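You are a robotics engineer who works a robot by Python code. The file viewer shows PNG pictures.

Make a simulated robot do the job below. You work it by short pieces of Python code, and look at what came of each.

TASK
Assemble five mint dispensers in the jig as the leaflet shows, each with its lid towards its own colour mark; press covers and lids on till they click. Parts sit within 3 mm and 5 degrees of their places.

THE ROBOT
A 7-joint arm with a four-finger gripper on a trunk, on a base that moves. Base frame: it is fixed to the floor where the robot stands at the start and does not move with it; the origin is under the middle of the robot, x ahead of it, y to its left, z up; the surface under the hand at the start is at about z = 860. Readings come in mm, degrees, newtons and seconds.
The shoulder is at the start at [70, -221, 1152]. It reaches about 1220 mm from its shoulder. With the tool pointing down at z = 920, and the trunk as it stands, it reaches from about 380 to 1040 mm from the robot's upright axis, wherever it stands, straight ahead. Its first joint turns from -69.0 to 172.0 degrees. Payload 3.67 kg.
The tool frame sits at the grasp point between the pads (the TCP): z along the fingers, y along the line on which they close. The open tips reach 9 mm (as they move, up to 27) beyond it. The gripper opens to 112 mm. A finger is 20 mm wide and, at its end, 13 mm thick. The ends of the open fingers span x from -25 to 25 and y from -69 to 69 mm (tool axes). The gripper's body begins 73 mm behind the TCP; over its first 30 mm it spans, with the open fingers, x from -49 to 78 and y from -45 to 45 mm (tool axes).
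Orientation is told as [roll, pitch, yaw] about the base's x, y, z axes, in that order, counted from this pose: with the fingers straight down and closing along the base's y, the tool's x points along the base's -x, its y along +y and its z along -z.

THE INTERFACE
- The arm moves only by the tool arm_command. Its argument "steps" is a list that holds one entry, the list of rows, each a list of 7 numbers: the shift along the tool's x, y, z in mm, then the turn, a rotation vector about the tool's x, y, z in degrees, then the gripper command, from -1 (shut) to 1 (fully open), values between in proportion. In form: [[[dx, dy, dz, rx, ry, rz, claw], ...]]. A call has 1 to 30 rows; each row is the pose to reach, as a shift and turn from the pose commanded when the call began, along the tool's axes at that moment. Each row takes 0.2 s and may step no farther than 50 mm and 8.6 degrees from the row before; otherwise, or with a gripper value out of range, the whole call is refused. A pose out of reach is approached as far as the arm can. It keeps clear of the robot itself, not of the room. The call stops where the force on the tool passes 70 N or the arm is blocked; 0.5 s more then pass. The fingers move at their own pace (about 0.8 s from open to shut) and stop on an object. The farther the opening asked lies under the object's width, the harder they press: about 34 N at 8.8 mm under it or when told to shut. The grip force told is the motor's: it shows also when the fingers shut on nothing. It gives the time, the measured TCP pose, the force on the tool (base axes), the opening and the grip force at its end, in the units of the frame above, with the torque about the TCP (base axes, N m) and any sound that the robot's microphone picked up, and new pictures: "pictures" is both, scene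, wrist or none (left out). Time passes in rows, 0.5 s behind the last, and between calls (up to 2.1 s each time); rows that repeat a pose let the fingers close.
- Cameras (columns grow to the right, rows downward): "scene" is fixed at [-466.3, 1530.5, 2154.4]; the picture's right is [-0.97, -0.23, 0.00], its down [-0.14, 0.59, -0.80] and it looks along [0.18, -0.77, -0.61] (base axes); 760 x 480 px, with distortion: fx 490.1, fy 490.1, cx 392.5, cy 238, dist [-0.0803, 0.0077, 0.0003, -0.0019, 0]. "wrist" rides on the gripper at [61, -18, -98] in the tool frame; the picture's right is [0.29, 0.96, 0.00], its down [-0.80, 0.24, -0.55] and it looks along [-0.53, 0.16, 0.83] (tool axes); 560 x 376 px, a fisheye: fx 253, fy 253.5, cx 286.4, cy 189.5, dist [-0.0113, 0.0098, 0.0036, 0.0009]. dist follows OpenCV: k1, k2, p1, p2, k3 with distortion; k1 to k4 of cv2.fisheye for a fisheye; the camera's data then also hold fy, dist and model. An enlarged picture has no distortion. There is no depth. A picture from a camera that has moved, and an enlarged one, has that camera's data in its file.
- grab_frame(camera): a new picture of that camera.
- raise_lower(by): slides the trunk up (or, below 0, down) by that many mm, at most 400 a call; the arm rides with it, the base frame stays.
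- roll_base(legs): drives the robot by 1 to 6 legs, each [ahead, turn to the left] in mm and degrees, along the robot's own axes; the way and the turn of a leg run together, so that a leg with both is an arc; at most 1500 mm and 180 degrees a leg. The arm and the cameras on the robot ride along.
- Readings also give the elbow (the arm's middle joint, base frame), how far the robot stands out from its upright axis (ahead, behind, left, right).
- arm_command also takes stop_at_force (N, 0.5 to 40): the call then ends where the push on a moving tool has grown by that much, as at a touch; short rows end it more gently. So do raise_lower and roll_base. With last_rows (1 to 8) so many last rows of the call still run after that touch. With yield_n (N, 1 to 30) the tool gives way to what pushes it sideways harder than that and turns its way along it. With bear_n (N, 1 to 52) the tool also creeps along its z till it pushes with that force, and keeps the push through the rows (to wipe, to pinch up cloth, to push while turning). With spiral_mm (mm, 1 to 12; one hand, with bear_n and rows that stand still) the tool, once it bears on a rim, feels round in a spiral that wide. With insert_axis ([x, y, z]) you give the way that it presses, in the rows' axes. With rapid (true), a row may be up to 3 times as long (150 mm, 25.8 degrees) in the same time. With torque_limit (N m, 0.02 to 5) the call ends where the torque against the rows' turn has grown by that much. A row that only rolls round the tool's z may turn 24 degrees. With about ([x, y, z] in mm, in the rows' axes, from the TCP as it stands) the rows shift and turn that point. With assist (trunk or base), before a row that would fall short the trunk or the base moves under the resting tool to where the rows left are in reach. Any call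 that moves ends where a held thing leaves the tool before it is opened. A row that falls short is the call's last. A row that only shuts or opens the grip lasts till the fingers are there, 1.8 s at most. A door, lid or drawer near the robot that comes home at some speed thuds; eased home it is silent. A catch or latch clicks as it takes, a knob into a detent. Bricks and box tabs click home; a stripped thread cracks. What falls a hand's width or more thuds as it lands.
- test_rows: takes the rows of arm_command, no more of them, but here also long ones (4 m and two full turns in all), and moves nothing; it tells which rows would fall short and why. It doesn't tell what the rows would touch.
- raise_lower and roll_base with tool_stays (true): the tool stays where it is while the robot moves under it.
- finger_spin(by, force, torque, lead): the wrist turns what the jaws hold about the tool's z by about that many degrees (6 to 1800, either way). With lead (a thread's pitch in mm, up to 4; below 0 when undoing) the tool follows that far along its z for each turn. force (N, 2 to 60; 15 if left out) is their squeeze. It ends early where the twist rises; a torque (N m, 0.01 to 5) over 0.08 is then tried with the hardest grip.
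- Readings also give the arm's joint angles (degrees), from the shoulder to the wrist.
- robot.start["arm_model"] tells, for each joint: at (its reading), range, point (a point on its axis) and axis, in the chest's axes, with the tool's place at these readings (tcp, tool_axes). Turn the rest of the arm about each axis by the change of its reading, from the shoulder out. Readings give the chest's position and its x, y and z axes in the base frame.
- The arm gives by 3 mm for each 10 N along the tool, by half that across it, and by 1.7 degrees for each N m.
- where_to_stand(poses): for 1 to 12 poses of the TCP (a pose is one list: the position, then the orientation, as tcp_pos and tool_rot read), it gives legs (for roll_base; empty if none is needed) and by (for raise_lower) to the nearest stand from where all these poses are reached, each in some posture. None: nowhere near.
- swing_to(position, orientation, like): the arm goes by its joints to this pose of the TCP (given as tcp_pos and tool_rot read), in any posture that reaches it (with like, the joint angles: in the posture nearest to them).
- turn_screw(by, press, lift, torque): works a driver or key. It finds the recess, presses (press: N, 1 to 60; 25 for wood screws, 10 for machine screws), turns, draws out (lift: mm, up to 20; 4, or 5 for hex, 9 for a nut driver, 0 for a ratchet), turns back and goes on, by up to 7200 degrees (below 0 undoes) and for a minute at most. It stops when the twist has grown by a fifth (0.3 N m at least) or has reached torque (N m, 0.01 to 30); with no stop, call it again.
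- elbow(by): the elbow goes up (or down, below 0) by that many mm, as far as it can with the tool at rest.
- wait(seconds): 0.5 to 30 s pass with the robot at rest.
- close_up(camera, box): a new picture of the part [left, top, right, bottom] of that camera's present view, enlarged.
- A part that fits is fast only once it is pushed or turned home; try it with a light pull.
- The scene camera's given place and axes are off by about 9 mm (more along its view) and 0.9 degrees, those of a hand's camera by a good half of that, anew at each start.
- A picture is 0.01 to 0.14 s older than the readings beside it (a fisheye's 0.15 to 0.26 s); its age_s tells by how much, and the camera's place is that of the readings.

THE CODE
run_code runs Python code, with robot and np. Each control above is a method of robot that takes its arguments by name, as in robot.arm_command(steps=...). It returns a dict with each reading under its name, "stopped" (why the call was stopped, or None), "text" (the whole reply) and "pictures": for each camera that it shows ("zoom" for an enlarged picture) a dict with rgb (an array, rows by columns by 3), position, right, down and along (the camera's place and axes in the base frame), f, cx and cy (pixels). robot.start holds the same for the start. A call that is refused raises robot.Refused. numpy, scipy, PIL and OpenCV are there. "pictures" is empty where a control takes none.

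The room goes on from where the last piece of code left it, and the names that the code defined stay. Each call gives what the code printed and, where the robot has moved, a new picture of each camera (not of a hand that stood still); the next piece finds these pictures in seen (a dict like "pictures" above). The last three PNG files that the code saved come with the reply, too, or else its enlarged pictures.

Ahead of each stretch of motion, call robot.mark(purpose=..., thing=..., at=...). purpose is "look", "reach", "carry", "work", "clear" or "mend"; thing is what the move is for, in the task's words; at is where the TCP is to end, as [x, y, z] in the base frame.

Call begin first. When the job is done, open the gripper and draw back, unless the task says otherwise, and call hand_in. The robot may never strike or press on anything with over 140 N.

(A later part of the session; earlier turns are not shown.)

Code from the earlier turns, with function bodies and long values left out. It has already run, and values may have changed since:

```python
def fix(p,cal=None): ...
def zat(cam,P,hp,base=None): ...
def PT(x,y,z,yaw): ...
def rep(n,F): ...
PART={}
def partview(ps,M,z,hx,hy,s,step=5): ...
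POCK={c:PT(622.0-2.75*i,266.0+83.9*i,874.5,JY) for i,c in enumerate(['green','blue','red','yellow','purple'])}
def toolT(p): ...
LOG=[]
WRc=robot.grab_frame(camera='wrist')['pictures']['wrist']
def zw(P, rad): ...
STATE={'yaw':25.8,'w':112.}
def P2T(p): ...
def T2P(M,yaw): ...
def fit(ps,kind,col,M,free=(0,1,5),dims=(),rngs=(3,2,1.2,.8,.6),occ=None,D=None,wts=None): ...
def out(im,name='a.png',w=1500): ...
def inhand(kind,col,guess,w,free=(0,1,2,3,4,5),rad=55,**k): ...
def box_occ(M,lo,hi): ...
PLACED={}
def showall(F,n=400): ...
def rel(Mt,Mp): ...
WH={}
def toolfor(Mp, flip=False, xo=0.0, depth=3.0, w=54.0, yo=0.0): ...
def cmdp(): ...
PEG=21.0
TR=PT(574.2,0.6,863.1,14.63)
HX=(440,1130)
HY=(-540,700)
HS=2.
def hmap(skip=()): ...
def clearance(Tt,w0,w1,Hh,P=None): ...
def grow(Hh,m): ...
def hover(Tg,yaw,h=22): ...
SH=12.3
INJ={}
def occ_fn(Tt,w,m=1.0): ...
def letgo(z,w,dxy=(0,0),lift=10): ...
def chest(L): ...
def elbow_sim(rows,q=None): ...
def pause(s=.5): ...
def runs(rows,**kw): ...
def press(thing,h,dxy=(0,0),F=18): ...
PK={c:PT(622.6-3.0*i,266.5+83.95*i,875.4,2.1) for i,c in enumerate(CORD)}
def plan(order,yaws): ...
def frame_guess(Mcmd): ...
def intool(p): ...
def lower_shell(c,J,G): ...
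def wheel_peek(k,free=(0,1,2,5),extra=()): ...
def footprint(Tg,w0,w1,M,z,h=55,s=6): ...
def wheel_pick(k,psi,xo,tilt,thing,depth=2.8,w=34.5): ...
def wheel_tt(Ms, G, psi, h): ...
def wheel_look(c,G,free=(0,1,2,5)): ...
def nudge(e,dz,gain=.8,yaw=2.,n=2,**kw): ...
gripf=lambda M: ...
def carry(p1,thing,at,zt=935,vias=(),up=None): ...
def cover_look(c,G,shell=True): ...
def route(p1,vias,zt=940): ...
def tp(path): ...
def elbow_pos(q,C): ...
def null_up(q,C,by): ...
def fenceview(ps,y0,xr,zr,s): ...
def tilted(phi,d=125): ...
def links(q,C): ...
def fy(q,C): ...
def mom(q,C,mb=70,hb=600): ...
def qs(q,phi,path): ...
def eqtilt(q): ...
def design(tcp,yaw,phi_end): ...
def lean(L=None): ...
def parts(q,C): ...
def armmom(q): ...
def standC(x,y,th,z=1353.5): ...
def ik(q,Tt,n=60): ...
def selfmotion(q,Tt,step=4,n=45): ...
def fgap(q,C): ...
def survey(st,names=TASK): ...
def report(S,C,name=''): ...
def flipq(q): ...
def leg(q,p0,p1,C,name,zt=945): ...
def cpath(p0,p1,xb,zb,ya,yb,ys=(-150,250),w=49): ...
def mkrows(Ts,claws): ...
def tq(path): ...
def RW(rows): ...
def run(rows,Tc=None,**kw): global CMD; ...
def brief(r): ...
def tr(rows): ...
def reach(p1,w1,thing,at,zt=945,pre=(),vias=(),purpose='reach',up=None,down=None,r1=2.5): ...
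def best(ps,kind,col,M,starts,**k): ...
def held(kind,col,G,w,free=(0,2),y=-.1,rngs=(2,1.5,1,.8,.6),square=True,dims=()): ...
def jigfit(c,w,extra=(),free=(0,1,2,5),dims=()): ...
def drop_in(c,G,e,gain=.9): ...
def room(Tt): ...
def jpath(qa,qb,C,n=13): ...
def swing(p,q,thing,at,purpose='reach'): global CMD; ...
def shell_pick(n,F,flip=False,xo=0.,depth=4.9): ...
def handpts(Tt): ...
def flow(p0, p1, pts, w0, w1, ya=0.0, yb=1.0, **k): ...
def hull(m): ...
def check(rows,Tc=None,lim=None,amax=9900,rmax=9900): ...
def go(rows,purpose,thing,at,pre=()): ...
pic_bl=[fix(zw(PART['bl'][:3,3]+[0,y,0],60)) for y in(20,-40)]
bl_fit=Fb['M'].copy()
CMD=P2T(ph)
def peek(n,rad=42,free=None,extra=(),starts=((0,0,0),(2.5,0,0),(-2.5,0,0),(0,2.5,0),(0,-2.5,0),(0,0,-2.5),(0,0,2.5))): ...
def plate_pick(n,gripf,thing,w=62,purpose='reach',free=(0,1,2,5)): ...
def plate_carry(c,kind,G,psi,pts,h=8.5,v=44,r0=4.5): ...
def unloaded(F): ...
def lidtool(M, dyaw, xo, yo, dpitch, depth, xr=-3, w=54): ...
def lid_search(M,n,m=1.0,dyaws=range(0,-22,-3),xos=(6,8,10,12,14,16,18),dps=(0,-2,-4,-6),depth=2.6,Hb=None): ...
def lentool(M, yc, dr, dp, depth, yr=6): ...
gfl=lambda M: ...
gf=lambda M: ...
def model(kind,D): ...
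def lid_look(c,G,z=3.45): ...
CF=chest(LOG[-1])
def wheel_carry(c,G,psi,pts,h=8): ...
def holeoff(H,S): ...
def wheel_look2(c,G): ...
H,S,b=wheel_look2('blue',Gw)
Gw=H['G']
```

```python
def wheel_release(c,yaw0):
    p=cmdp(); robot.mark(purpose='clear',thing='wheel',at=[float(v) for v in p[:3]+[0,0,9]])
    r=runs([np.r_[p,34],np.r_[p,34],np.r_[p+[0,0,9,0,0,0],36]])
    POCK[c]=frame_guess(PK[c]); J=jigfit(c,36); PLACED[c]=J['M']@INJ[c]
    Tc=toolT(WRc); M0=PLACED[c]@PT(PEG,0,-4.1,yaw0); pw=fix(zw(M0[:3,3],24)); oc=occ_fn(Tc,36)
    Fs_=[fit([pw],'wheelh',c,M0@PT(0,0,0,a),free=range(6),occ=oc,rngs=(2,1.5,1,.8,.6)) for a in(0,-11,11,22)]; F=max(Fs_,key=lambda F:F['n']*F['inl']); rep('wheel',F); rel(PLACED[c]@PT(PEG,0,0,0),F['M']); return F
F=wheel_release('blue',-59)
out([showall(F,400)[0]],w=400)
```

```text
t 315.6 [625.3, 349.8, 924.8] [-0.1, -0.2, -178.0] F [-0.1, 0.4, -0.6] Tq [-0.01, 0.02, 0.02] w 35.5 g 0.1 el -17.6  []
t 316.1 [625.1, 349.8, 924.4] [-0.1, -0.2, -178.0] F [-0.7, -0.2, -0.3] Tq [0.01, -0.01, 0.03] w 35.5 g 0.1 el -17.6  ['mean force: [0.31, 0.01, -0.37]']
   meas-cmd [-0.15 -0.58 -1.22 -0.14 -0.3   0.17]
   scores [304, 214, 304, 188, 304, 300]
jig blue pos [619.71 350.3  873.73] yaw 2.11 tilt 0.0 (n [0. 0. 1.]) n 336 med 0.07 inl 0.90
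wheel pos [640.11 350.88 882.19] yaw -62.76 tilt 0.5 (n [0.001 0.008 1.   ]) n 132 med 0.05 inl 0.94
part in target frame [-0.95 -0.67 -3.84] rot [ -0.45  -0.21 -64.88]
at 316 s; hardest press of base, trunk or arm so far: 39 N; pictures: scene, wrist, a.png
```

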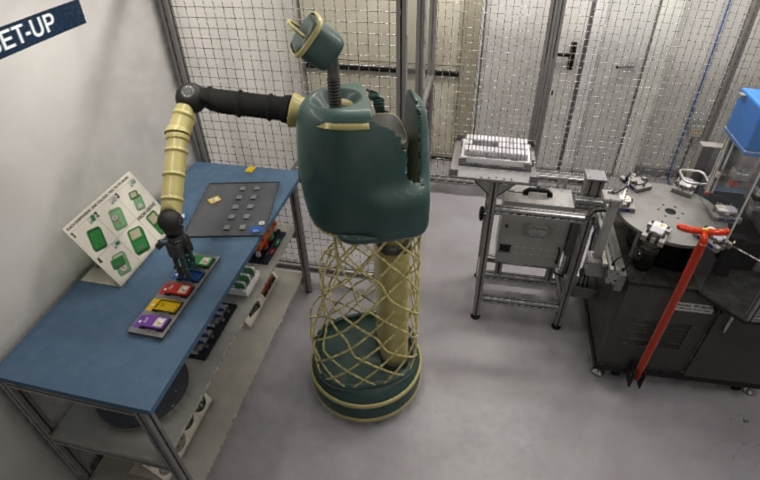

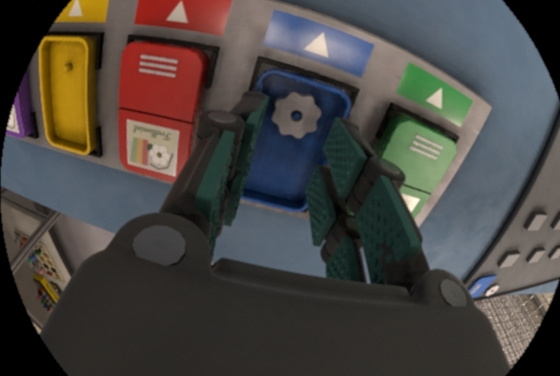

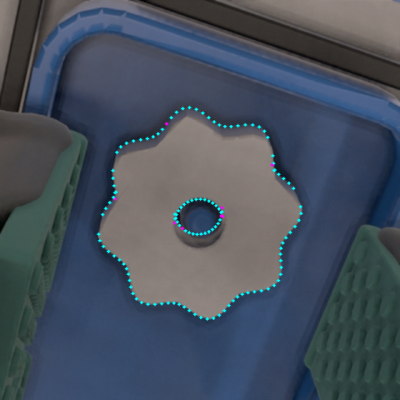

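```python
PART['bc'][:2,3]=[900.4,-13.2]; PK['blue'][:3,3]=[619.6,350.2,874.8]
def leafgap(Tt,w=61):
    P=[[x,s*(w/2+t),z] for x in(-26,0,26) for s in(-1,1) for t,z in[(13,25),(14,5),(16,-15),(22,-30),(18,-50),(14,-70)]]+[[x,y,z] for x in(-50,0,50) for y in(-47,0,47) for z in(-73,-110,-150)]
    X=np.array(P)@Tt[:3,:3].T+Tt[:3,3]; d=(889-.04*(X[:,1]-34)+.56*(X[:,2]-860)-X[:,0])*.87; dy=34+.04*(X[:,0]-889)-X[:,1]; g=np.hypot(np.maximum(d,0),np.maximum(dy,0)); return g.min().round(1),P[g.argmin()]
for xo in(-7,-10,-12): print(xo,leafgap(toolfor(PART['bc'],True,xo,3)))
gf=lambda M: toolfor(M,True,-11,3.0)
Tg=gf(PART['bc']); ph,p=hover(Tg,120,19); c0=cmdp()
rows=flow(c0,ph,[c0[:3]+[8,-10,16],(720,180,950),(820,-10,945),ph[:3]+[-14,-10,15]],36,61,.05,.85,r0=2,r1=4); print(len(rows),tr(rows)); report(elbow_sim(rows+[np.r_[p,62]]),CF); print(min(leafgap(P2T(x))[0] for x in rows),np.array([room(P2T(x)) for x in rows]).min(0))
out([zat('scene',np.array([920,20,890.]),22)['rgb']],w=760)
```

```text
-7 (np.float64(6.6), [-26, -52.5, -30])
-10 (np.float64(9.2), [-26, -52.5, -30])
-12 (np.float64(11.0), [-26, -52.5, -30])
14 every row is in reach
      16 gap 192 max ahead 8946 right 7722 over hull -206 end q [105.  43.  35.  87. -73. -47. -64.] least margin j2 35
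10.1 [  0.         139.6296651  880.69200309]
at 316 s; hardest press of base, trunk or arm so far: 39 N; pictures: scene, wrist, a.png
```

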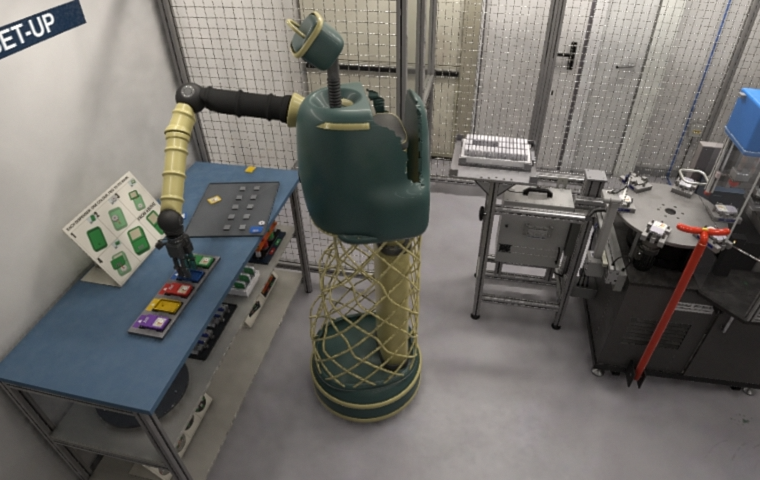

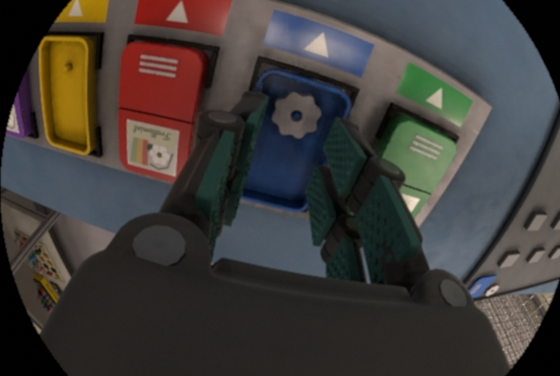

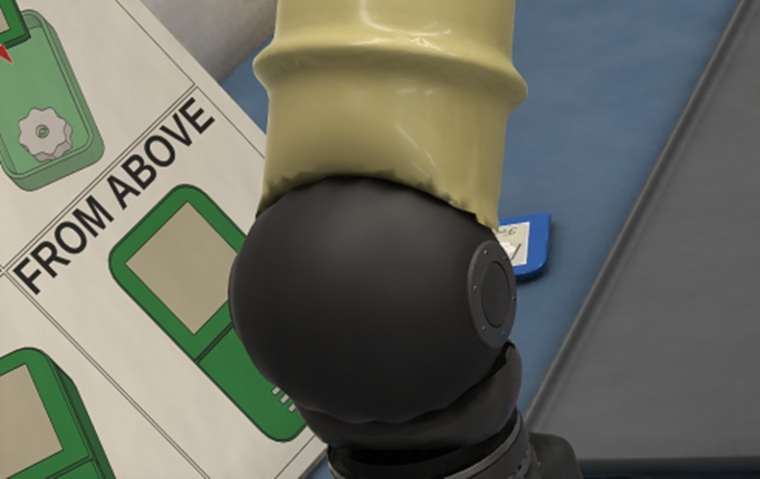

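```python
_room0=room
def room(Tt):
    a=_room0(Tt); return (leafgap(Tt)[0] if Tt[1,3]<0 and a[0]<30 else a[0],a[1],a[2])
ph2=ph.copy(); ph2[:2]+=[0,-6]
rows=flow(c0,ph2,[c0[:3]+[8,-10,16],(720,180,950),(820,-15,945),ph2[:3]+[-14,-10,15]],36,61,.05,.85,r0=2,r1=4)
r=go(rows,'reach','blue cover',p); lean()
F=peek('bc',42,free=(0,1,2,5)); rel(PART['bc'],F['M'])
pw=fix(zw(np.array([900,25,865.]),60))
out([showall(F,480)[0],footprint(gf(F['M']),61,54,PT(*F['M'][:2,3],860.1,0),0,70,3.4),zat('scene',np.array([920,10,900.]),16)['rgb']],w=1700)
```

```text
check 15 gap 188 max ahead 8946 right 7782 over hull -267 end q [107.  44.  35.  88. -73. -48. -64.] least margin j2 35
   leaflet 16 wall 140 low 881
t 320.1 [906.5, -29.8, 909.7] [0.0, 0.0, 120.0] F [-1.3, 0.2, 0.2] Tq [0.0, -0.04, 0.02] w 61.2 g 0.0 el -310.1  []
t 320.6 [906.7, -29.7, 909.8] [0.0, 0.0, 120.0] F [0.5, 0.9, 0.3] Tq [0.01, -0.01, 0.01] w 61.2 g 0.1 el -310.1  ['mean force: [-0.2, -0.16, -0.04]']
   meas-cmd [ 1.03 -0.2   0.86  0.06 -0.31  0.09]
lean right 0.04 ahead 0.01 q [107.4, 44.2, 34.2, 88.6, -71.9, -48.1, -64.8]
   scores [198, 198, 114, 198, 109, 198, 198]
bc pos [902.21 -13.42 865.52] yaw -60.33 tilt 0.0 (n [0. 0. 1.]) n 200 med 0.05 inl 0.99
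part in target frame [ 1.09  1.46 -0.48] rot [ 0.    0.   -0.06]
at 321 s; hardest press of base, trunk or arm so far: 39 N; pictures: scene, wrist, a.png
```

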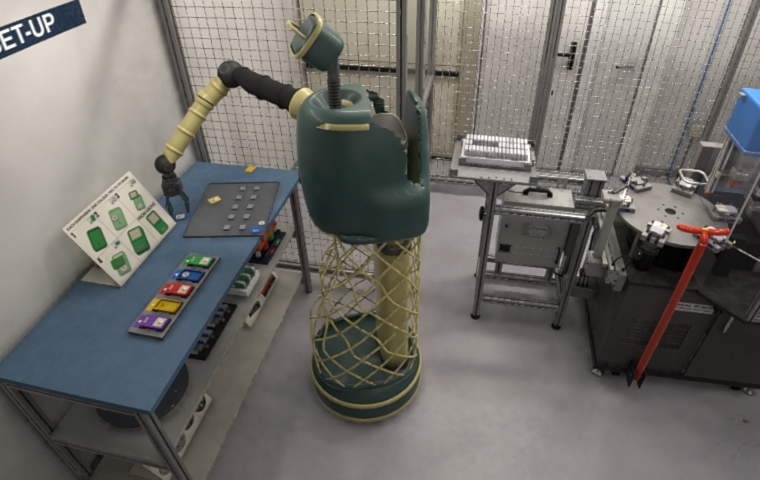

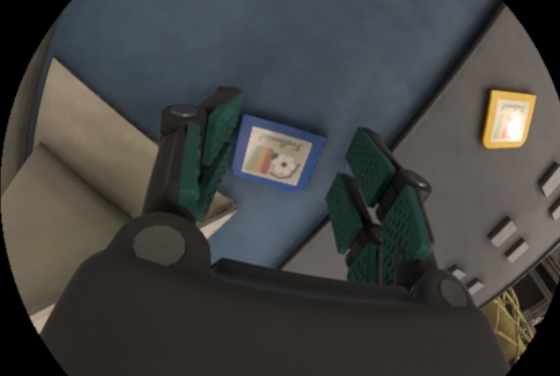

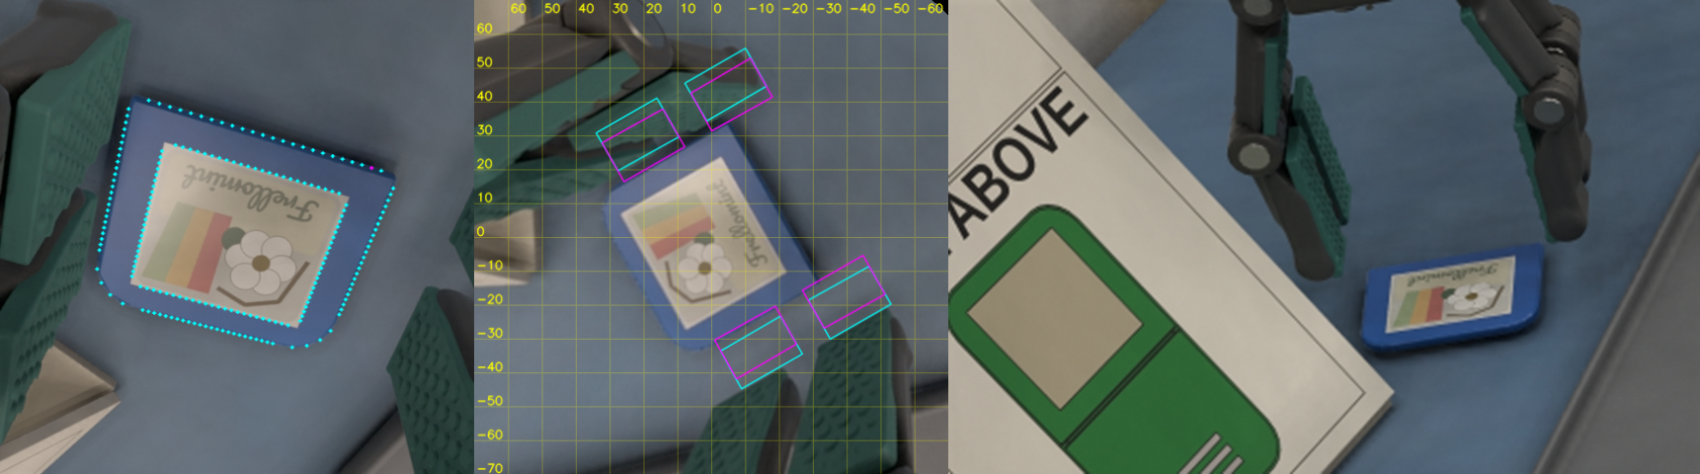

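```python
PART['bc']=F['M'].copy(); gf=lambda M: toolfor(M,True,-10,3.1)
H=plate_pick('bc',gf,'blue cover',w=61); Gc=H['G']
out(showall(H,300),w=1200)
```

```text
move [  0.28   6.84 -20.44   0.     0.    -0.06] 4
t 321.7 [905.7, -22.7, 887.7] [0.0, -0.1, 119.7] F [0.0, 0.4, -0.4] Tq [0.01, -0.01, -0.01] w 61.2 g 0.0 el -298.7  []
t 322.2 [905.7, -22.4, 887.8] [0.0, -0.1, 119.7] F [0.0, -1.3, 0.2] Tq [0.01, -0.04, 0.01] w 61.2 g 0.0 el -298.7  ['mean force: [0.1, 0.03, 0.26]']
   meas-cmd [-0.44 -0.12  0.46  0.07 -0.36  0.2 ]
   scores [199, 199, 199, 94, 199, 199, 199]
bc pos [901.62 -13.54 865.59] yaw -60.25 tilt 0.0 (n [0. 0. 1.]) n 200 med 0.06 inl 1.00
held: pos [-9.38 -0.7  22.38] x-axis [ 1.      0.0021 -0.0063] normal [-0.0063  0.0012 -1.    ] n 319 med 0.07 inl 1.00 
trim [ 0.8  -0.09  0.27  0.    0.    0.08]
t 323.1 [906.5, -22.1, 888.9] [0.0, -0.2, 119.9] F [-0.3, 0.3, 1.2] Tq [0.02, -0.04, 0.01] w 54.1 g 26.6 el -298.7  ['mean force: [0.13, 0.12, 0.78]']
t 323.6 [906.5, -22.2, 888.8] [0.0, -0.2, 119.9] F [0.2, 0.3, 1.8] Tq [0.01, 0.01, -0.03] w 54.1 g 26.6 el -298.7  ['mean force: [0.23, -0.04, 1.42]']
   meas-cmd [ 0.04 -0.46  0.23 -0.02 -0.33  0.08]
planned [-10.     0.    22.59] [-0.  0. -1.]
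held: pos [-9.15 -0.06 22.74] x-axis [ 0.9999  0.0015 -0.0099] normal [-0.0099  0.0047 -0.9999] n 291 med 0.06 inl 0.99 
depth at pads [np.float64(2.71), np.float64(2.96), np.float64(2.96), np.float64(3.22)]
at 324 s; hardest press of base, trunk or arm so far: 39 N; pictures: scene, wrist, a.png
```

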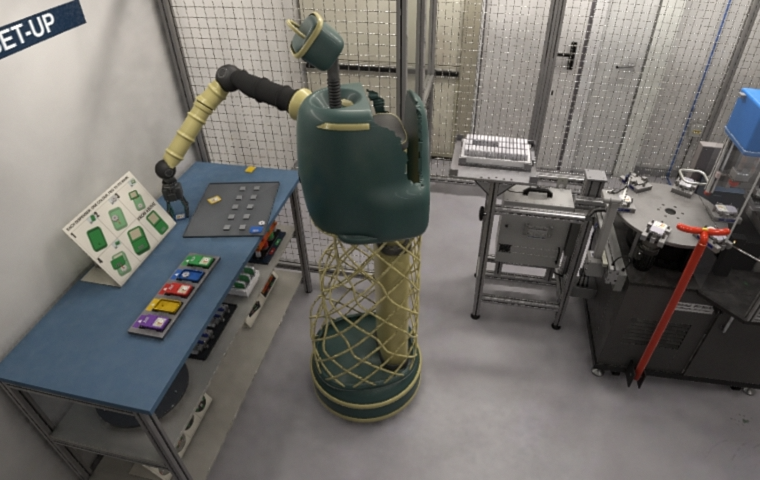

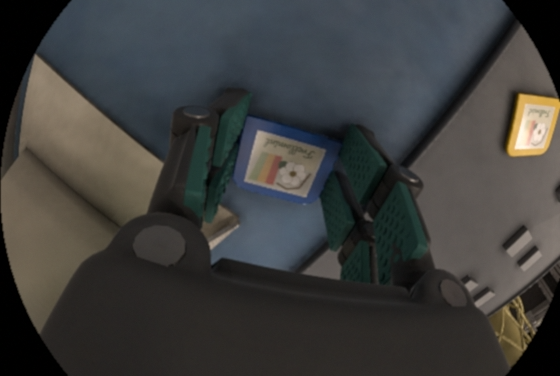

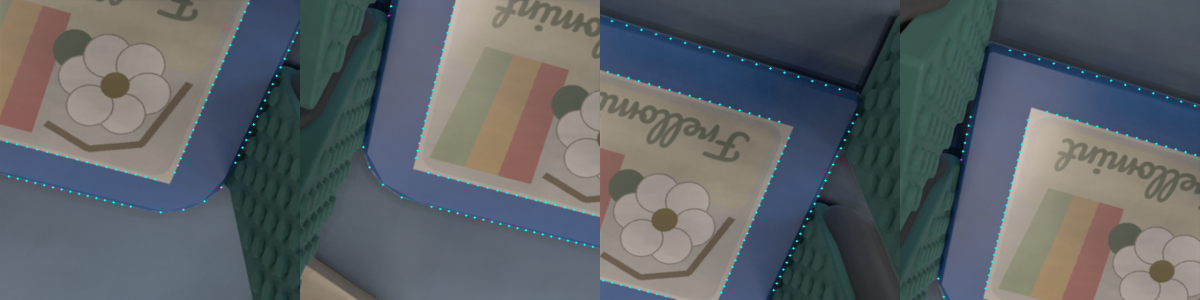

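```python
H=plate_carry('blue','cover',Gc,182,[(880,-32,925),(800,-15,940),(685,165,946)]); Gc=H['G']; lean()
J,S,e=cover_look('blue',Gc); print(e.round(2))
out(showall(S,400)+showall(J,400)[1:2],w=1200)
```

```text
[608.16 350.35 921.65   0.27  -0.57 182.12]
17 [[906.5, -22.2, 892.0], [900.8, -24.3, 904.0], [884.4, -28.7, 918.7], [854.8, -26.3, 929.3]]
check 18 gap 186 max ahead 8870 right 7719 over hull -187 end q [103.  11.  48. 101. -81. -49. -77.] least margin j4 33
   leaflet 10 wall 139 low 865
t 327.5 [608.8, 351.8, 922.2] [0.2, -0.5, -177.8] F [-0.3, 0.6, -0.9] Tq [0.0, -0.01, 0.01] w 54.1 g 27.0 el -11.5  []
t 328.0 [608.9, 351.7, 922.2] [0.4, -0.6, -177.7] F [0.3, -0.1, 0.0] Tq [0.0, -0.03, -0.03] w 54.1 g 26.7 el -11.5  ['mean force: [-0.09, 0.14, -0.42]']
   meas-cmd [-0.4   1.62  1.49  0.14 -0.18  0.24]
held: pos [-9.01 -0.08 22.54] x-axis [ 0.9999  0.0022 -0.0131] normal [-0.0131  0.0093 -0.9999] n 288 med 0.08 inl 0.99 
lean right 0.01 ahead 0.01 q [103.2, 11.6, 48.0, 101.3, -81.7, -49.7, -77.0]
   scores [222, 133, 222, 115, 128, 222]
jig blue pos [619.05 350.49 875.25] yaw 2.14 tilt 0.0 (n [0. 0. 1.]) n 230 med 0.06 inl 0.97
shell blue pos [618.97 350.12 887.55] yaw 2.15 tilt 0.0 (n [0. 0. 1.]) n 96 med 0.04 inl 0.98
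 shell in pocket part in target frame [-0.09 -0.37 12.3 ] rot [0.   0.   0.01]
 via shell: part in target frame [ 0.71  2.15 10.17] rot [0.12 0.   0.08]
 via jig:   part in target frame [ 0.27  1.28 10.17] rot [0.12 0.   0.09]
  pocket in cmd frame [619.44 348.88 873.75]
[ 0.49  1.72 10.17  0.12  0.    0.09]
at 328 s; hardest press of base, trunk or arm so far: 39 N; pictures: scene, wrist, a.png
```

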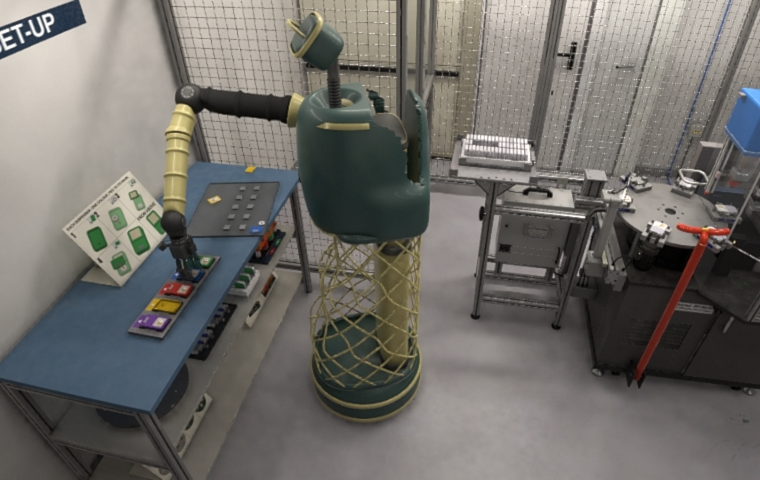

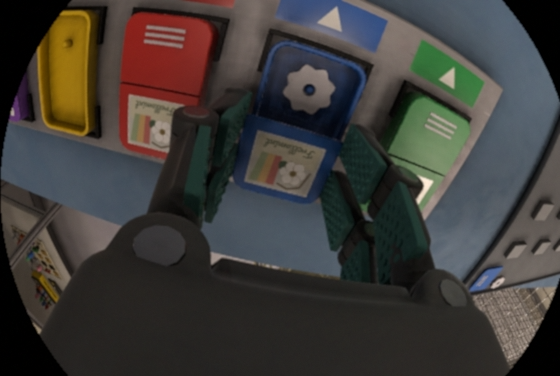

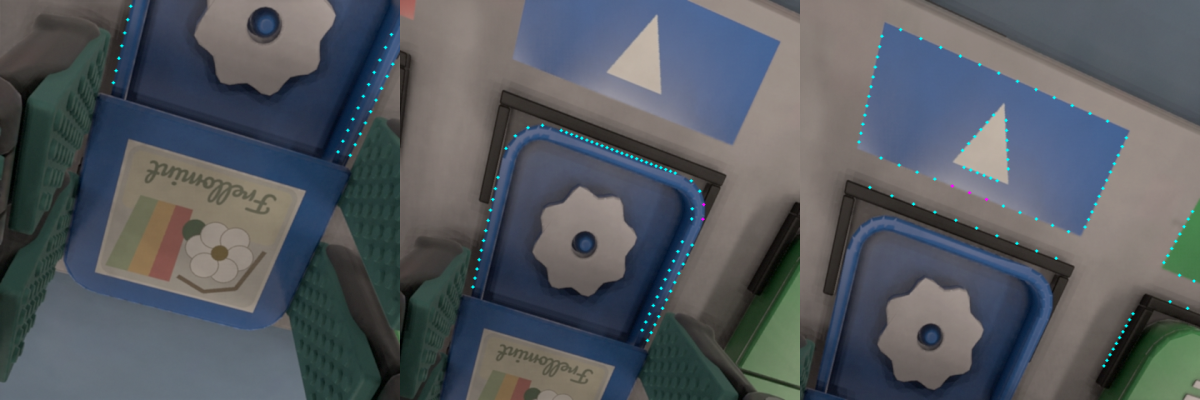

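```python
INJ['blue']=PT(0,-.25,SH,0)
r=nudge(np.array([.6,2.0]),5.8,gain=.75,n=3)
J,S,e=cover_look('blue',Gc); print(e.round(2))
out(showall(S,400),w=800)
```

```text
nudge [-0.4  -1.51 -5.8 ]
t 329.0 [608.0, 350.5, 915.7] [0.4, -0.7, -177.7] F [0.2, -0.4, 0.2] Tq [0.03, -0.04, 0.01] w 54.1 g 27.1 el -8.9  []
t 329.5 [607.9, 350.6, 915.8] [0.4, -0.6, -177.7] F [0.2, -0.1, 0.4] Tq [-0.06, 0.02, 0.01] w 54.1 g 26.9 el -8.9  ['mean force: [-0.36, 0.03, -0.03]']
   meas-cmd [-0.78  1.98  0.61  0.11 -0.21  0.15]
   scores [230, 138, 230, 122, 135, 230]
jig blue pos [619.02 351.12 874.38] yaw 2.06 tilt 0.0 (n [0. 0. 1.]) n 237 med 0.07 inl 0.97
shell blue pos [618.95 350.65 886.68] yaw 2.16 tilt 0.0 (n [0. 0. 1.]) n 92 med 0.04 inl 0.98
 shell in pocket part in target frame [-0.09 -0.47 12.3 ] rot [0.  0.  0.1]
 via shell: part in target frame [-0.12  0.53  4.36] rot [ 0.15  0.03 -0.02]
 via jig:   part in target frame [-0.21  0.27  4.36] rot [0.15 0.03 0.09]
  pocket in cmd frame [619.8  349.15 873.77]
[-0.16  0.4   4.36  0.15  0.03  0.04]
at 330 s; hardest press of base, trunk or arm so far: 39 N; pictures: scene, wrist, a.png
```

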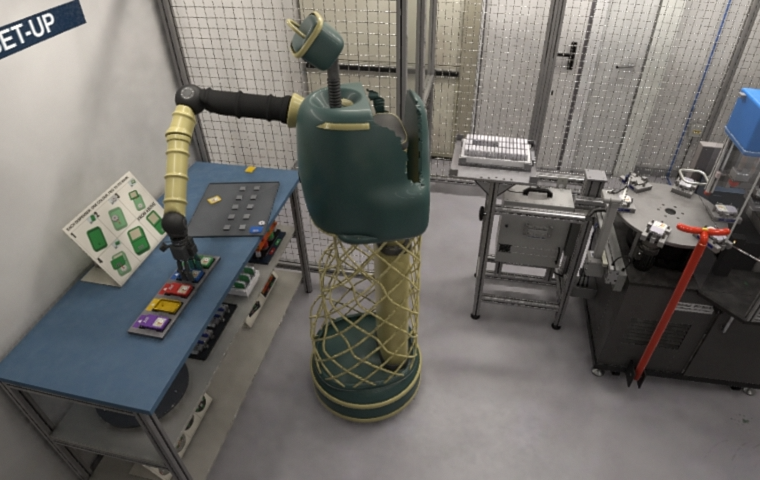

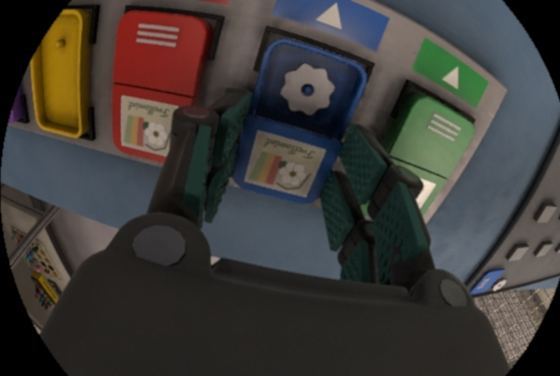

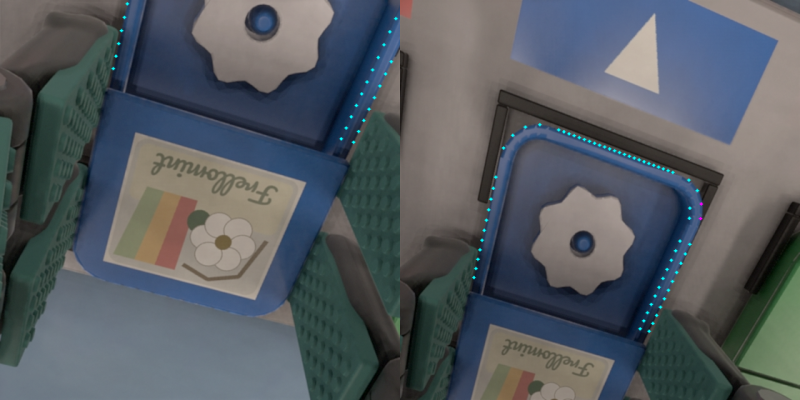

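```python
zc0=cmdp()[2]
r=press('blue cover',4.0,dxy=(0.1,-0.45),F=19); print(cmdp()[2]-zc0)
r=pause(); Fz=r['mean force'][2]
Hh_=held('cover','blue',Gc,54,free=(0,1,2,3,4,5),square=False)
with unloaded(.42*max(0,Fz)): J,S,e=cover_look('blue',Hh_['G'])
print(e.round(2))
out([zw((toolT(WRc)@Hh_['G'])[:3,3],45)['rgb']],w=560)
```

```text
t 331.1 [608.8, 349.4, 913.3] [0.4, -0.4, -177.7] F [-0.3, -0.2, 15.5] Tq [-0.05, -0.04, -0.01] w 54.1 g 26.9 el -8.9  ['heard: snap']
-10.200000000000045
t 331.6 [608.9, 349.5, 913.3] [0.4, -0.4, -177.7] F [-0.8, -0.8, 14.0] Tq [-0.02, -0.07, -0.03] w 54.1 g 27.0 el -8.9  ['mean force: [-0.9, -1.12, 14.87]']
   meas-cmd [0.21 0.64 8.16 0.09 0.01 0.18]
held: pos [-8.97 -0.06 22.4 ] x-axis [ 0.9999  0.0034 -0.0113] normal [-0.0113  0.014  -0.9998] n 292 med 0.08 inl 0.99 
   scores [232, 138, 129, 131, 148, 232]
jig blue pos [619.84 349.57 875.62] yaw 2.09 tilt 0.0 (n [0. 0. 1.]) n 240 med 0.07 inl 0.97
shell blue pos [619.64 349.3  887.92] yaw 2.11 tilt 0.0 (n [0. 0. 1.]) n 72 med 0.05 inl 0.97
 shell in pocket part in target frame [-0.21 -0.26 12.3 ] rot [0.   0.   0.02]
 via shell: part in target frame [0.39 0.04 0.58] rot [ 0.45 -0.09 -0.  ]
 via jig:   part in target frame [0.18 0.02 0.58] rot [ 0.45 -0.09  0.02]
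  pocket in cmd frame [619.64 348.93 873.7 ]
[ 0.29  0.03  0.58  0.45 -0.09  0.01]
at 332 s; hardest press of base, trunk or arm so far: 39 N; pictures: scene, wrist, a.png
```

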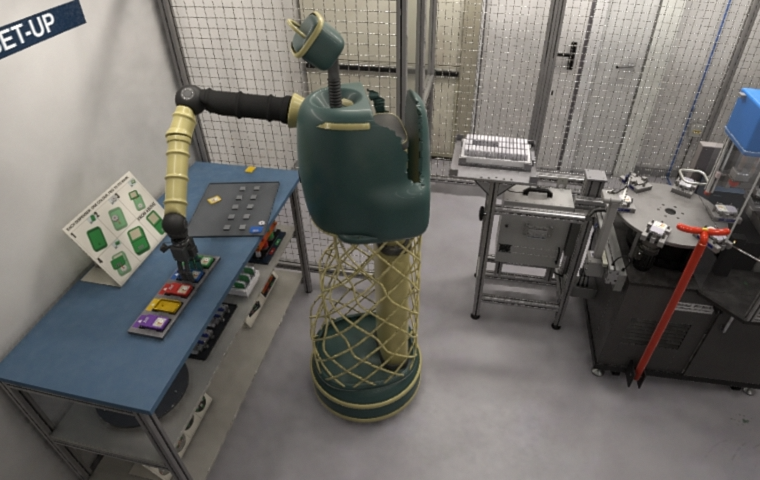

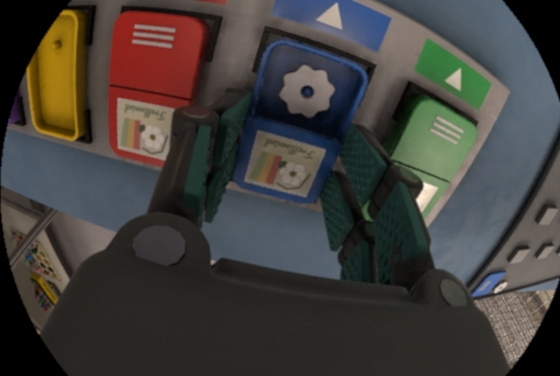

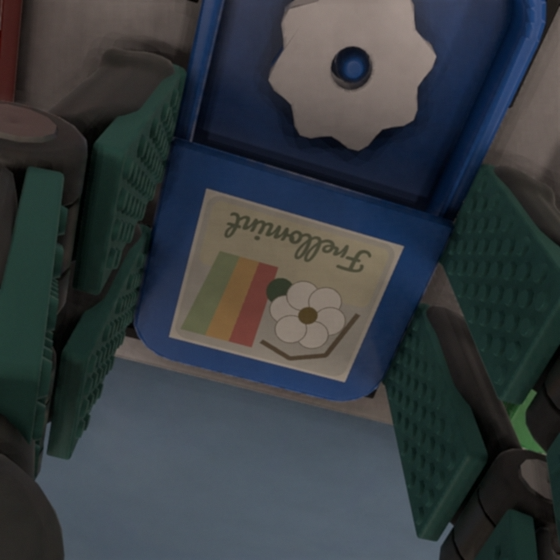

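```python
INJ['blue']=PT(0,-.25,SH,0); PK['blue'][:3,3]=[619.7,349.4,874.2]
Mb=bl_fit.copy()
a=partview(pic_bl,Mb,0,60,60,7,5); b=partview(pic_bl,Mb,-6,60,60,7,5)
out([a,b],w=1680)
Hh=grow(hmap(['bl']),.3)
for w0 in(54.5,56,58): print(w0,[clearance(toolfor(PART['bl'],False,4.8,d),w0,54,Hh)[0].round(1) for d in(2,2.5,3)])
```

```text
54.5 [np.float64(-0.2), np.float64(-0.7), np.float64(-1.2)]
56 [np.float64(-1.1), np.float64(-1.6), np.float64(-2.1)]
58 [np.float64(-1.1), np.float64(-1.6), np.float64(-2.1)]
at 332 s; hardest press of base, trunk or arm so far: 39 N; pictures: a.png
```

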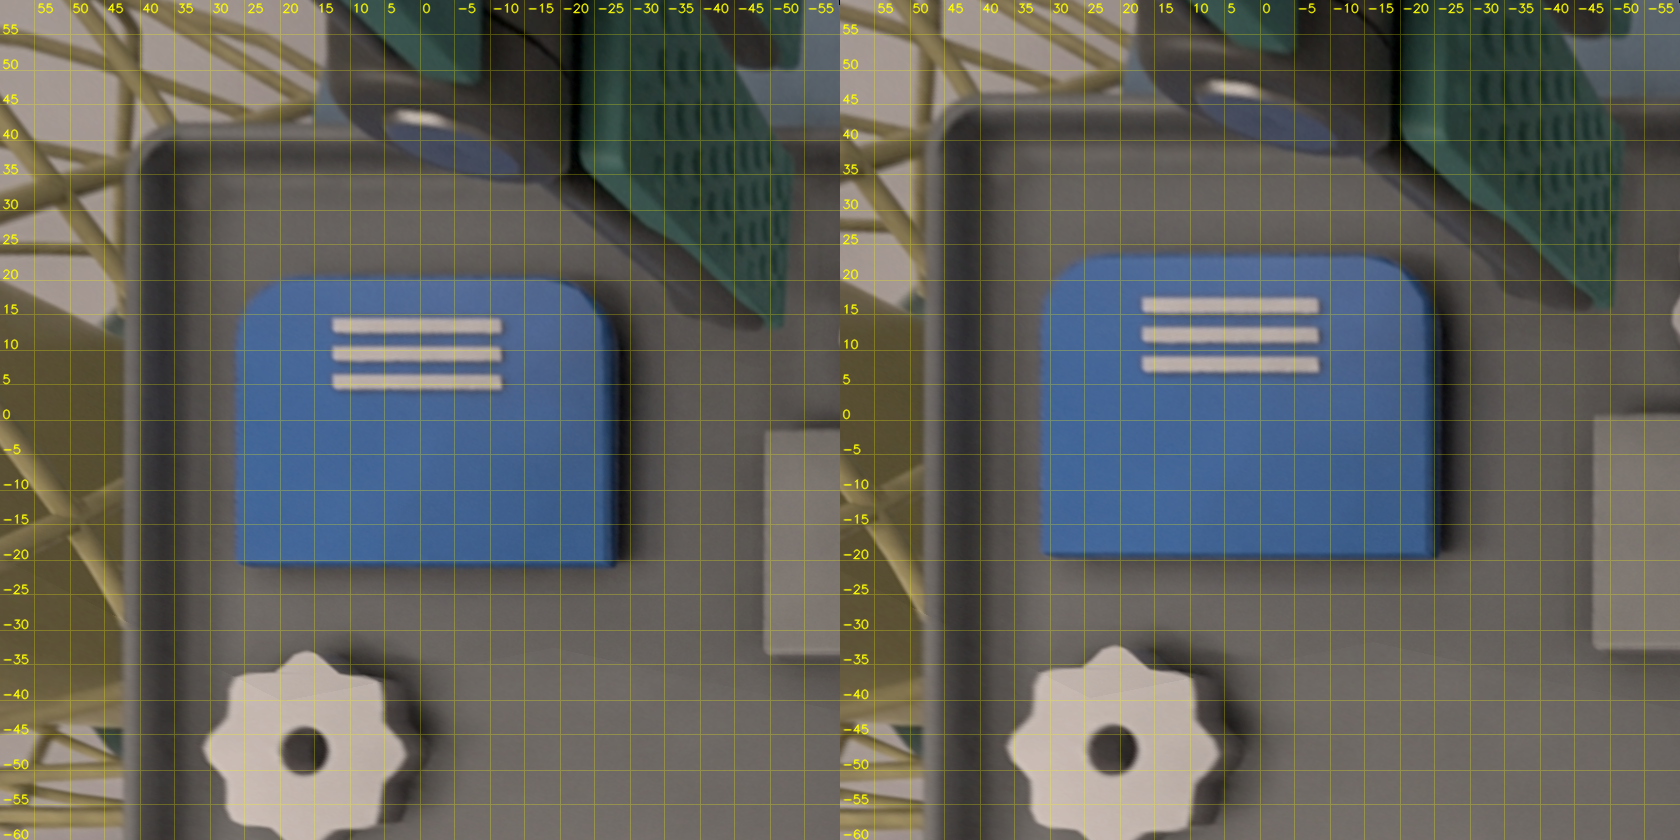

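```python
print(cmdp(), STATE)
```

```text
[607.86137066 348.38605761 905.64732671   0.26709029  -0.56726892 182.11537549] {'yaw': np.float64(182.29648941591267), 'w': np.float64(46.5), 'thing': 'blue cover'}
at 332 s; hardest press of base, trunk or arm so far: 39 N; pictures: none, as the robot has not moved
```

```python
Hh=grow(hmap(['bl']),1.0); M=PART['bl']
for dx in(-3,0,3):
    print(dx,[ (dy,round(float(clearance(toolfor(M@PT(dx,dy,0,0),False,4.8,3.0),54,59,Hh)[0]),1)) for dy in(0,-2,-3,-4,-5,-6,-7,-8)])
for w in (30,36,40):
    Tg=toolfor(M,False,4.8,0.,w=w); print(w,clearance(Tg,w,w,Hh), clearance(toolfor(M@PT(0,-5,0,0),False,4.8,0,w=w),w,w,Hh))
Tg=toolfor(M,False,4.8,0.,w=36); ph,p=hover(Tg,105,10); print(ph.round(1))
Fz=LOG[-1]['force'][2]; print(Fz)
pre=letgo(cmdp()[2]+.42*Fz,61,lift=12); c0=pre[-1][:6]
rows=flow(c0,ph,[c0[:3]+[0,-8,22],[560,170,950],ph[:3]+[0,6,22]],63,36,.05,.9); print(len(rows))
report(elbow_sim(pre+rows),chest(LOG[-1])); print(tr(pre+rows)); print(np.array([room(P2T(x)) for x in rows]).min(0))
print(np.array(rows).round(1))
```

```text
-3 [(0, -2.6), (-2, -1.9), (-3, -0.8), (-4, 1.4), (-5, 2.9), (-6, -3.9), (-7, -5.0), (-8, -5.2)]
0 [(0, -2.6), (-2, -1.9), (-3, -0.8), (-4, 1.4), (-5, 2.9), (-6, -3.9), (-7, -5.0), (-8, -5.2)]
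3 [(0, -2.6), (-2, -1.9), (-3, -0.8), (-4, 1.4), (-5, 2.9), (-6, -3.9), (-7, -5.0), (-8, -5.2)]
30 (np.float64(5.899999999999977), array([-25.3,  15. ,  27. ])) (np.float64(5.899999999999977), array([-25.3,  15. ,  27. ]))
36 (np.float64(5.899999999999977), array([-25.3       ,  18.        ,  26.91915138])) (np.float64(5.899999999999977), array([-25.3       ,  18.        ,  26.91915138]))
40 (np.float64(5.899999999999977), array([-25.3       ,  20.        ,  26.77512956])) (np.float64(5.899999999999977), array([-25.3       ,  20.        ,  26.77512956]))
[508.6   7.1 905.9   0.    0.  104.9]
14.0
13
      17 gap 216 max ahead 8882 right 6462 over hull -1251 end q [ 109.   43.   28.  138. -120.  -48.   18.] least margin j4 6
every row is in reach
[235.59794326 413.6218124  878.91915138]
[[606.1 338.5 933.9   0.3  -0.6 182.1  61.5]
 [598.4 307.9 943.4   0.2  -0.5 175.   58. ]
 [590.1 277.3 946.8   0.2  -0.5 167.1  54.7]
 [581.5 246.5 948.    0.2  -0.4 159.3  51.4]
 [572.6 215.7 948.1   0.2  -0.3 151.5  48.1]
 [563.6 185.  947.3   0.1  -0.3 143.7  44.8]
 [554.3 154.4 945.6   0.1  -0.2 135.8  41.4]
 [544.8 124.  942.9   0.1  -0.2 128.   38.1]
 [535.   93.7 939.3   0.1  -0.1 120.2  36. ]
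 [525.2  63.7 934.2   0.   -0.1 112.4  36. ]
 [515.7  33.6 926.1   0.    0.  104.9  36. ]
 [509.4  11.5 913.4   0.    0.  104.9  36. ]
 [508.6   7.1 905.9   0.    0.  104.9  36. ]]
at 332 s; hardest press of base, trunk or arm so far: 39 N; pictures: scene, wrist
```

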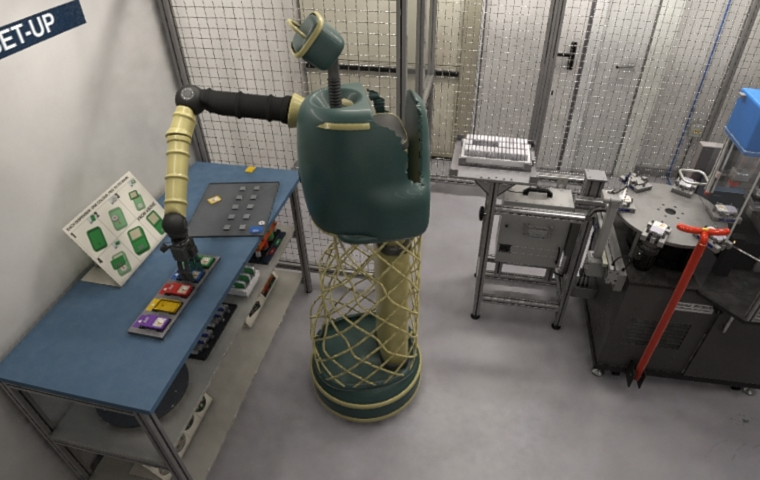

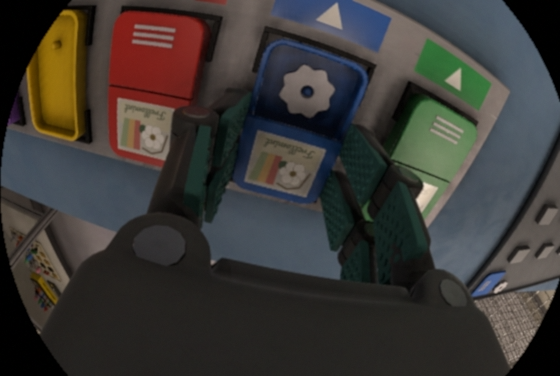

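```python
rows=flow(c0,ph,[c0[:3]+[0,-8,22],[560,170,946],ph[:3]+[0,6,20]],63,36,.05,.9); print(len(rows))
r=go(rows,'reach','blue lid',p,pre)
F=peek('bl',40,free=(0,1,2,5)); print(F['M'][:3,3].round(2), toolT(WRc)[:3,3].round(2), cmdp().round(2))
z1=zw(PART['bl'][:3,3],60); out([z1['rgb']] if isinstance(z1,dict) and 'rgb' in z1 else [z1],w=900)
```

```text
13
t 333.2 [608.1, 348.3, 925.0] [0.3, -0.5, -177.7] F [0.0, -0.4, 0.5] Tq [-0.01, 0.02, 0.0] w 62.3 g 0.1 el -11.1  []
check 14 gap 214 max ahead 8845 right 6485 over hull -1274 end q [ 110.   43.   29.  138. -120.  -49.   18.] least margin j4 6
   leaflet 236 wall 414 low 879
t 336.2 [508.5, 7.5, 905.4] [0.2, -0.4, 104.7] F [-0.1, 0.7, 0.0] Tq [0.0, 0.02, 0.01] w 35.4 g 0.1 el -301.3  []
t 336.7 [508.5, 7.5, 905.6] [0.2, -0.4, 104.7] F [-0.4, 0.6, 0.7] Tq [0.0, -0.02, 0.01] w 35.4 g 0.0 el -301.3  ['mean force: [0.01, -0.03, -0.23]']
   meas-cmd [-1.2   1.41  0.67  0.1  -0.34 -0.19]
   scores [47, 85, 47, 47, 34, 47, 85]
bl pos [507.65   4.38 869.04] yaw 104.96 tilt 0.0 (n [0. 0. 1.]) n 85 med 0.01 inl 1.00
[507.65   4.38 869.04] [507.36   8.49 906.59] [508.56   7.08 905.92   0.     0.   104.86]
at 337 s; hardest press of base, trunk or arm so far: 39 N; pictures: scene, wrist, a.png
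```

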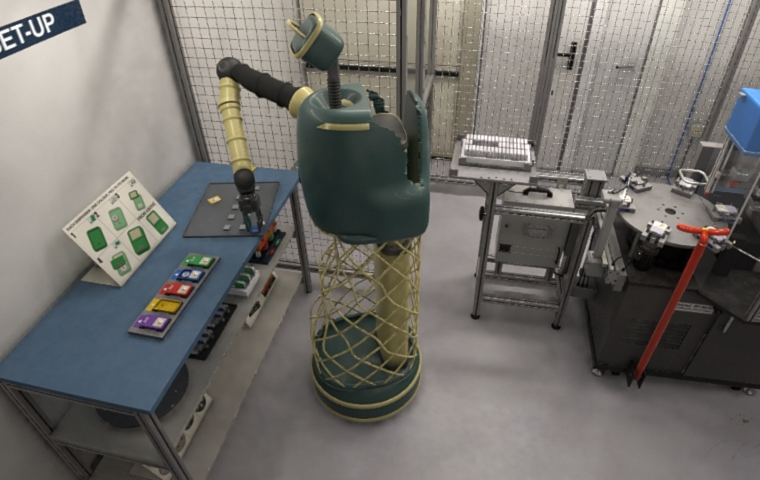

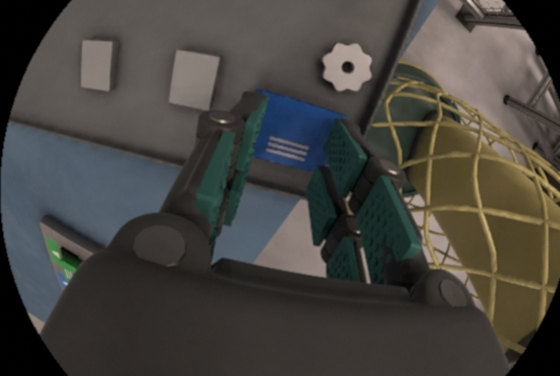

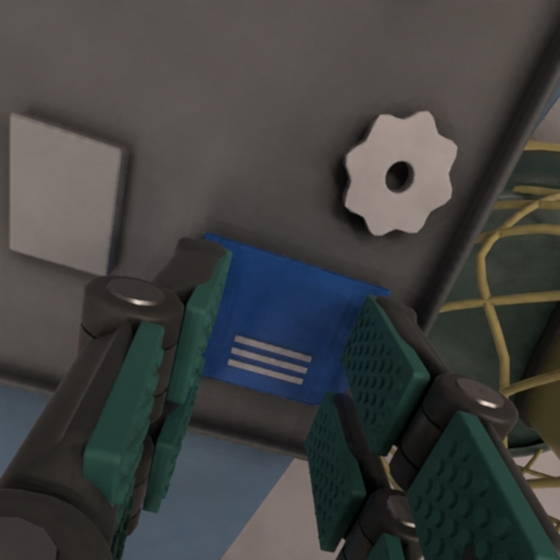

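```python
Fw=wheel_peek('C'); print(WH['C'][:3,3])
```

```text
C pos [503.75 -45.63 868.83] yaw 13.38 tilt 0.0 (n [0. 0. 1.]) n 132 med 0.03 inl 1.00
[506.03581998 -47.70877642 869.17      ]
at 337 s; hardest press of base, trunk or arm so far: 39 N; pictures: 1592_zoom.png
```

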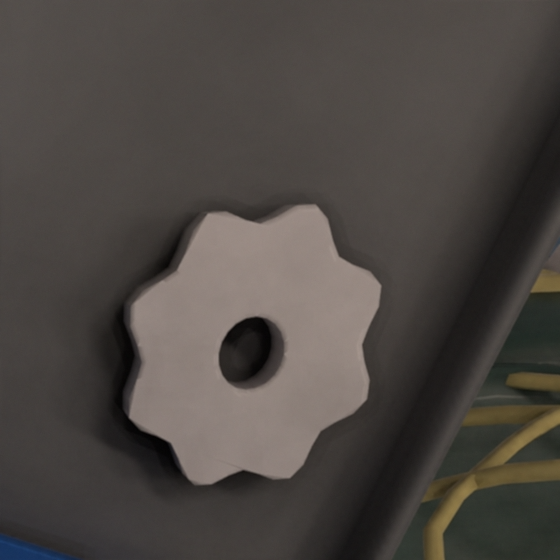

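```python
TR[:2,3]+=[-2.2,2.0]; PART['bl']=F['M']; WH['C']=Fw['M']
M=PART['bl']; pz=fix(zw((M@[-5,-20,0,1])[:3],60))
a=partview([pz],M,3.5,70,85,6); b=partview([fix(z1)],M,0.3,70,85,6); out([a,b],w=2000)
Hh=hmap(['bl']); 
for xx in(-30,-20,0,20):
    ys=np.arange(-60,50,.5); P=np.array([(M@[xx,y,0,1])[:3] for y in ys]); h=Hh[((P[:,0]-HX[0])*HS).astype(int),((P[:,1]-HY[0])*HS).astype(int)]
    print(xx,[(float(ys[i]),float(h[i+1])) for i in np.where(np.diff(h)!=0)[0]])
```

```text
-30 [(-49.0, 863.1), (39.5, 869.2), (42.5, 860.1)]
-20 [(-49.0, 863.1), (39.5, 869.2), (42.5, 860.1)]
0 [(39.0, 869.2), (42.5, 860.1)]
20 [(39.0, 869.2), (42.0, 860.1)]
at 337 s; hardest press of base, trunk or arm so far: 39 N; pictures: a.png
```

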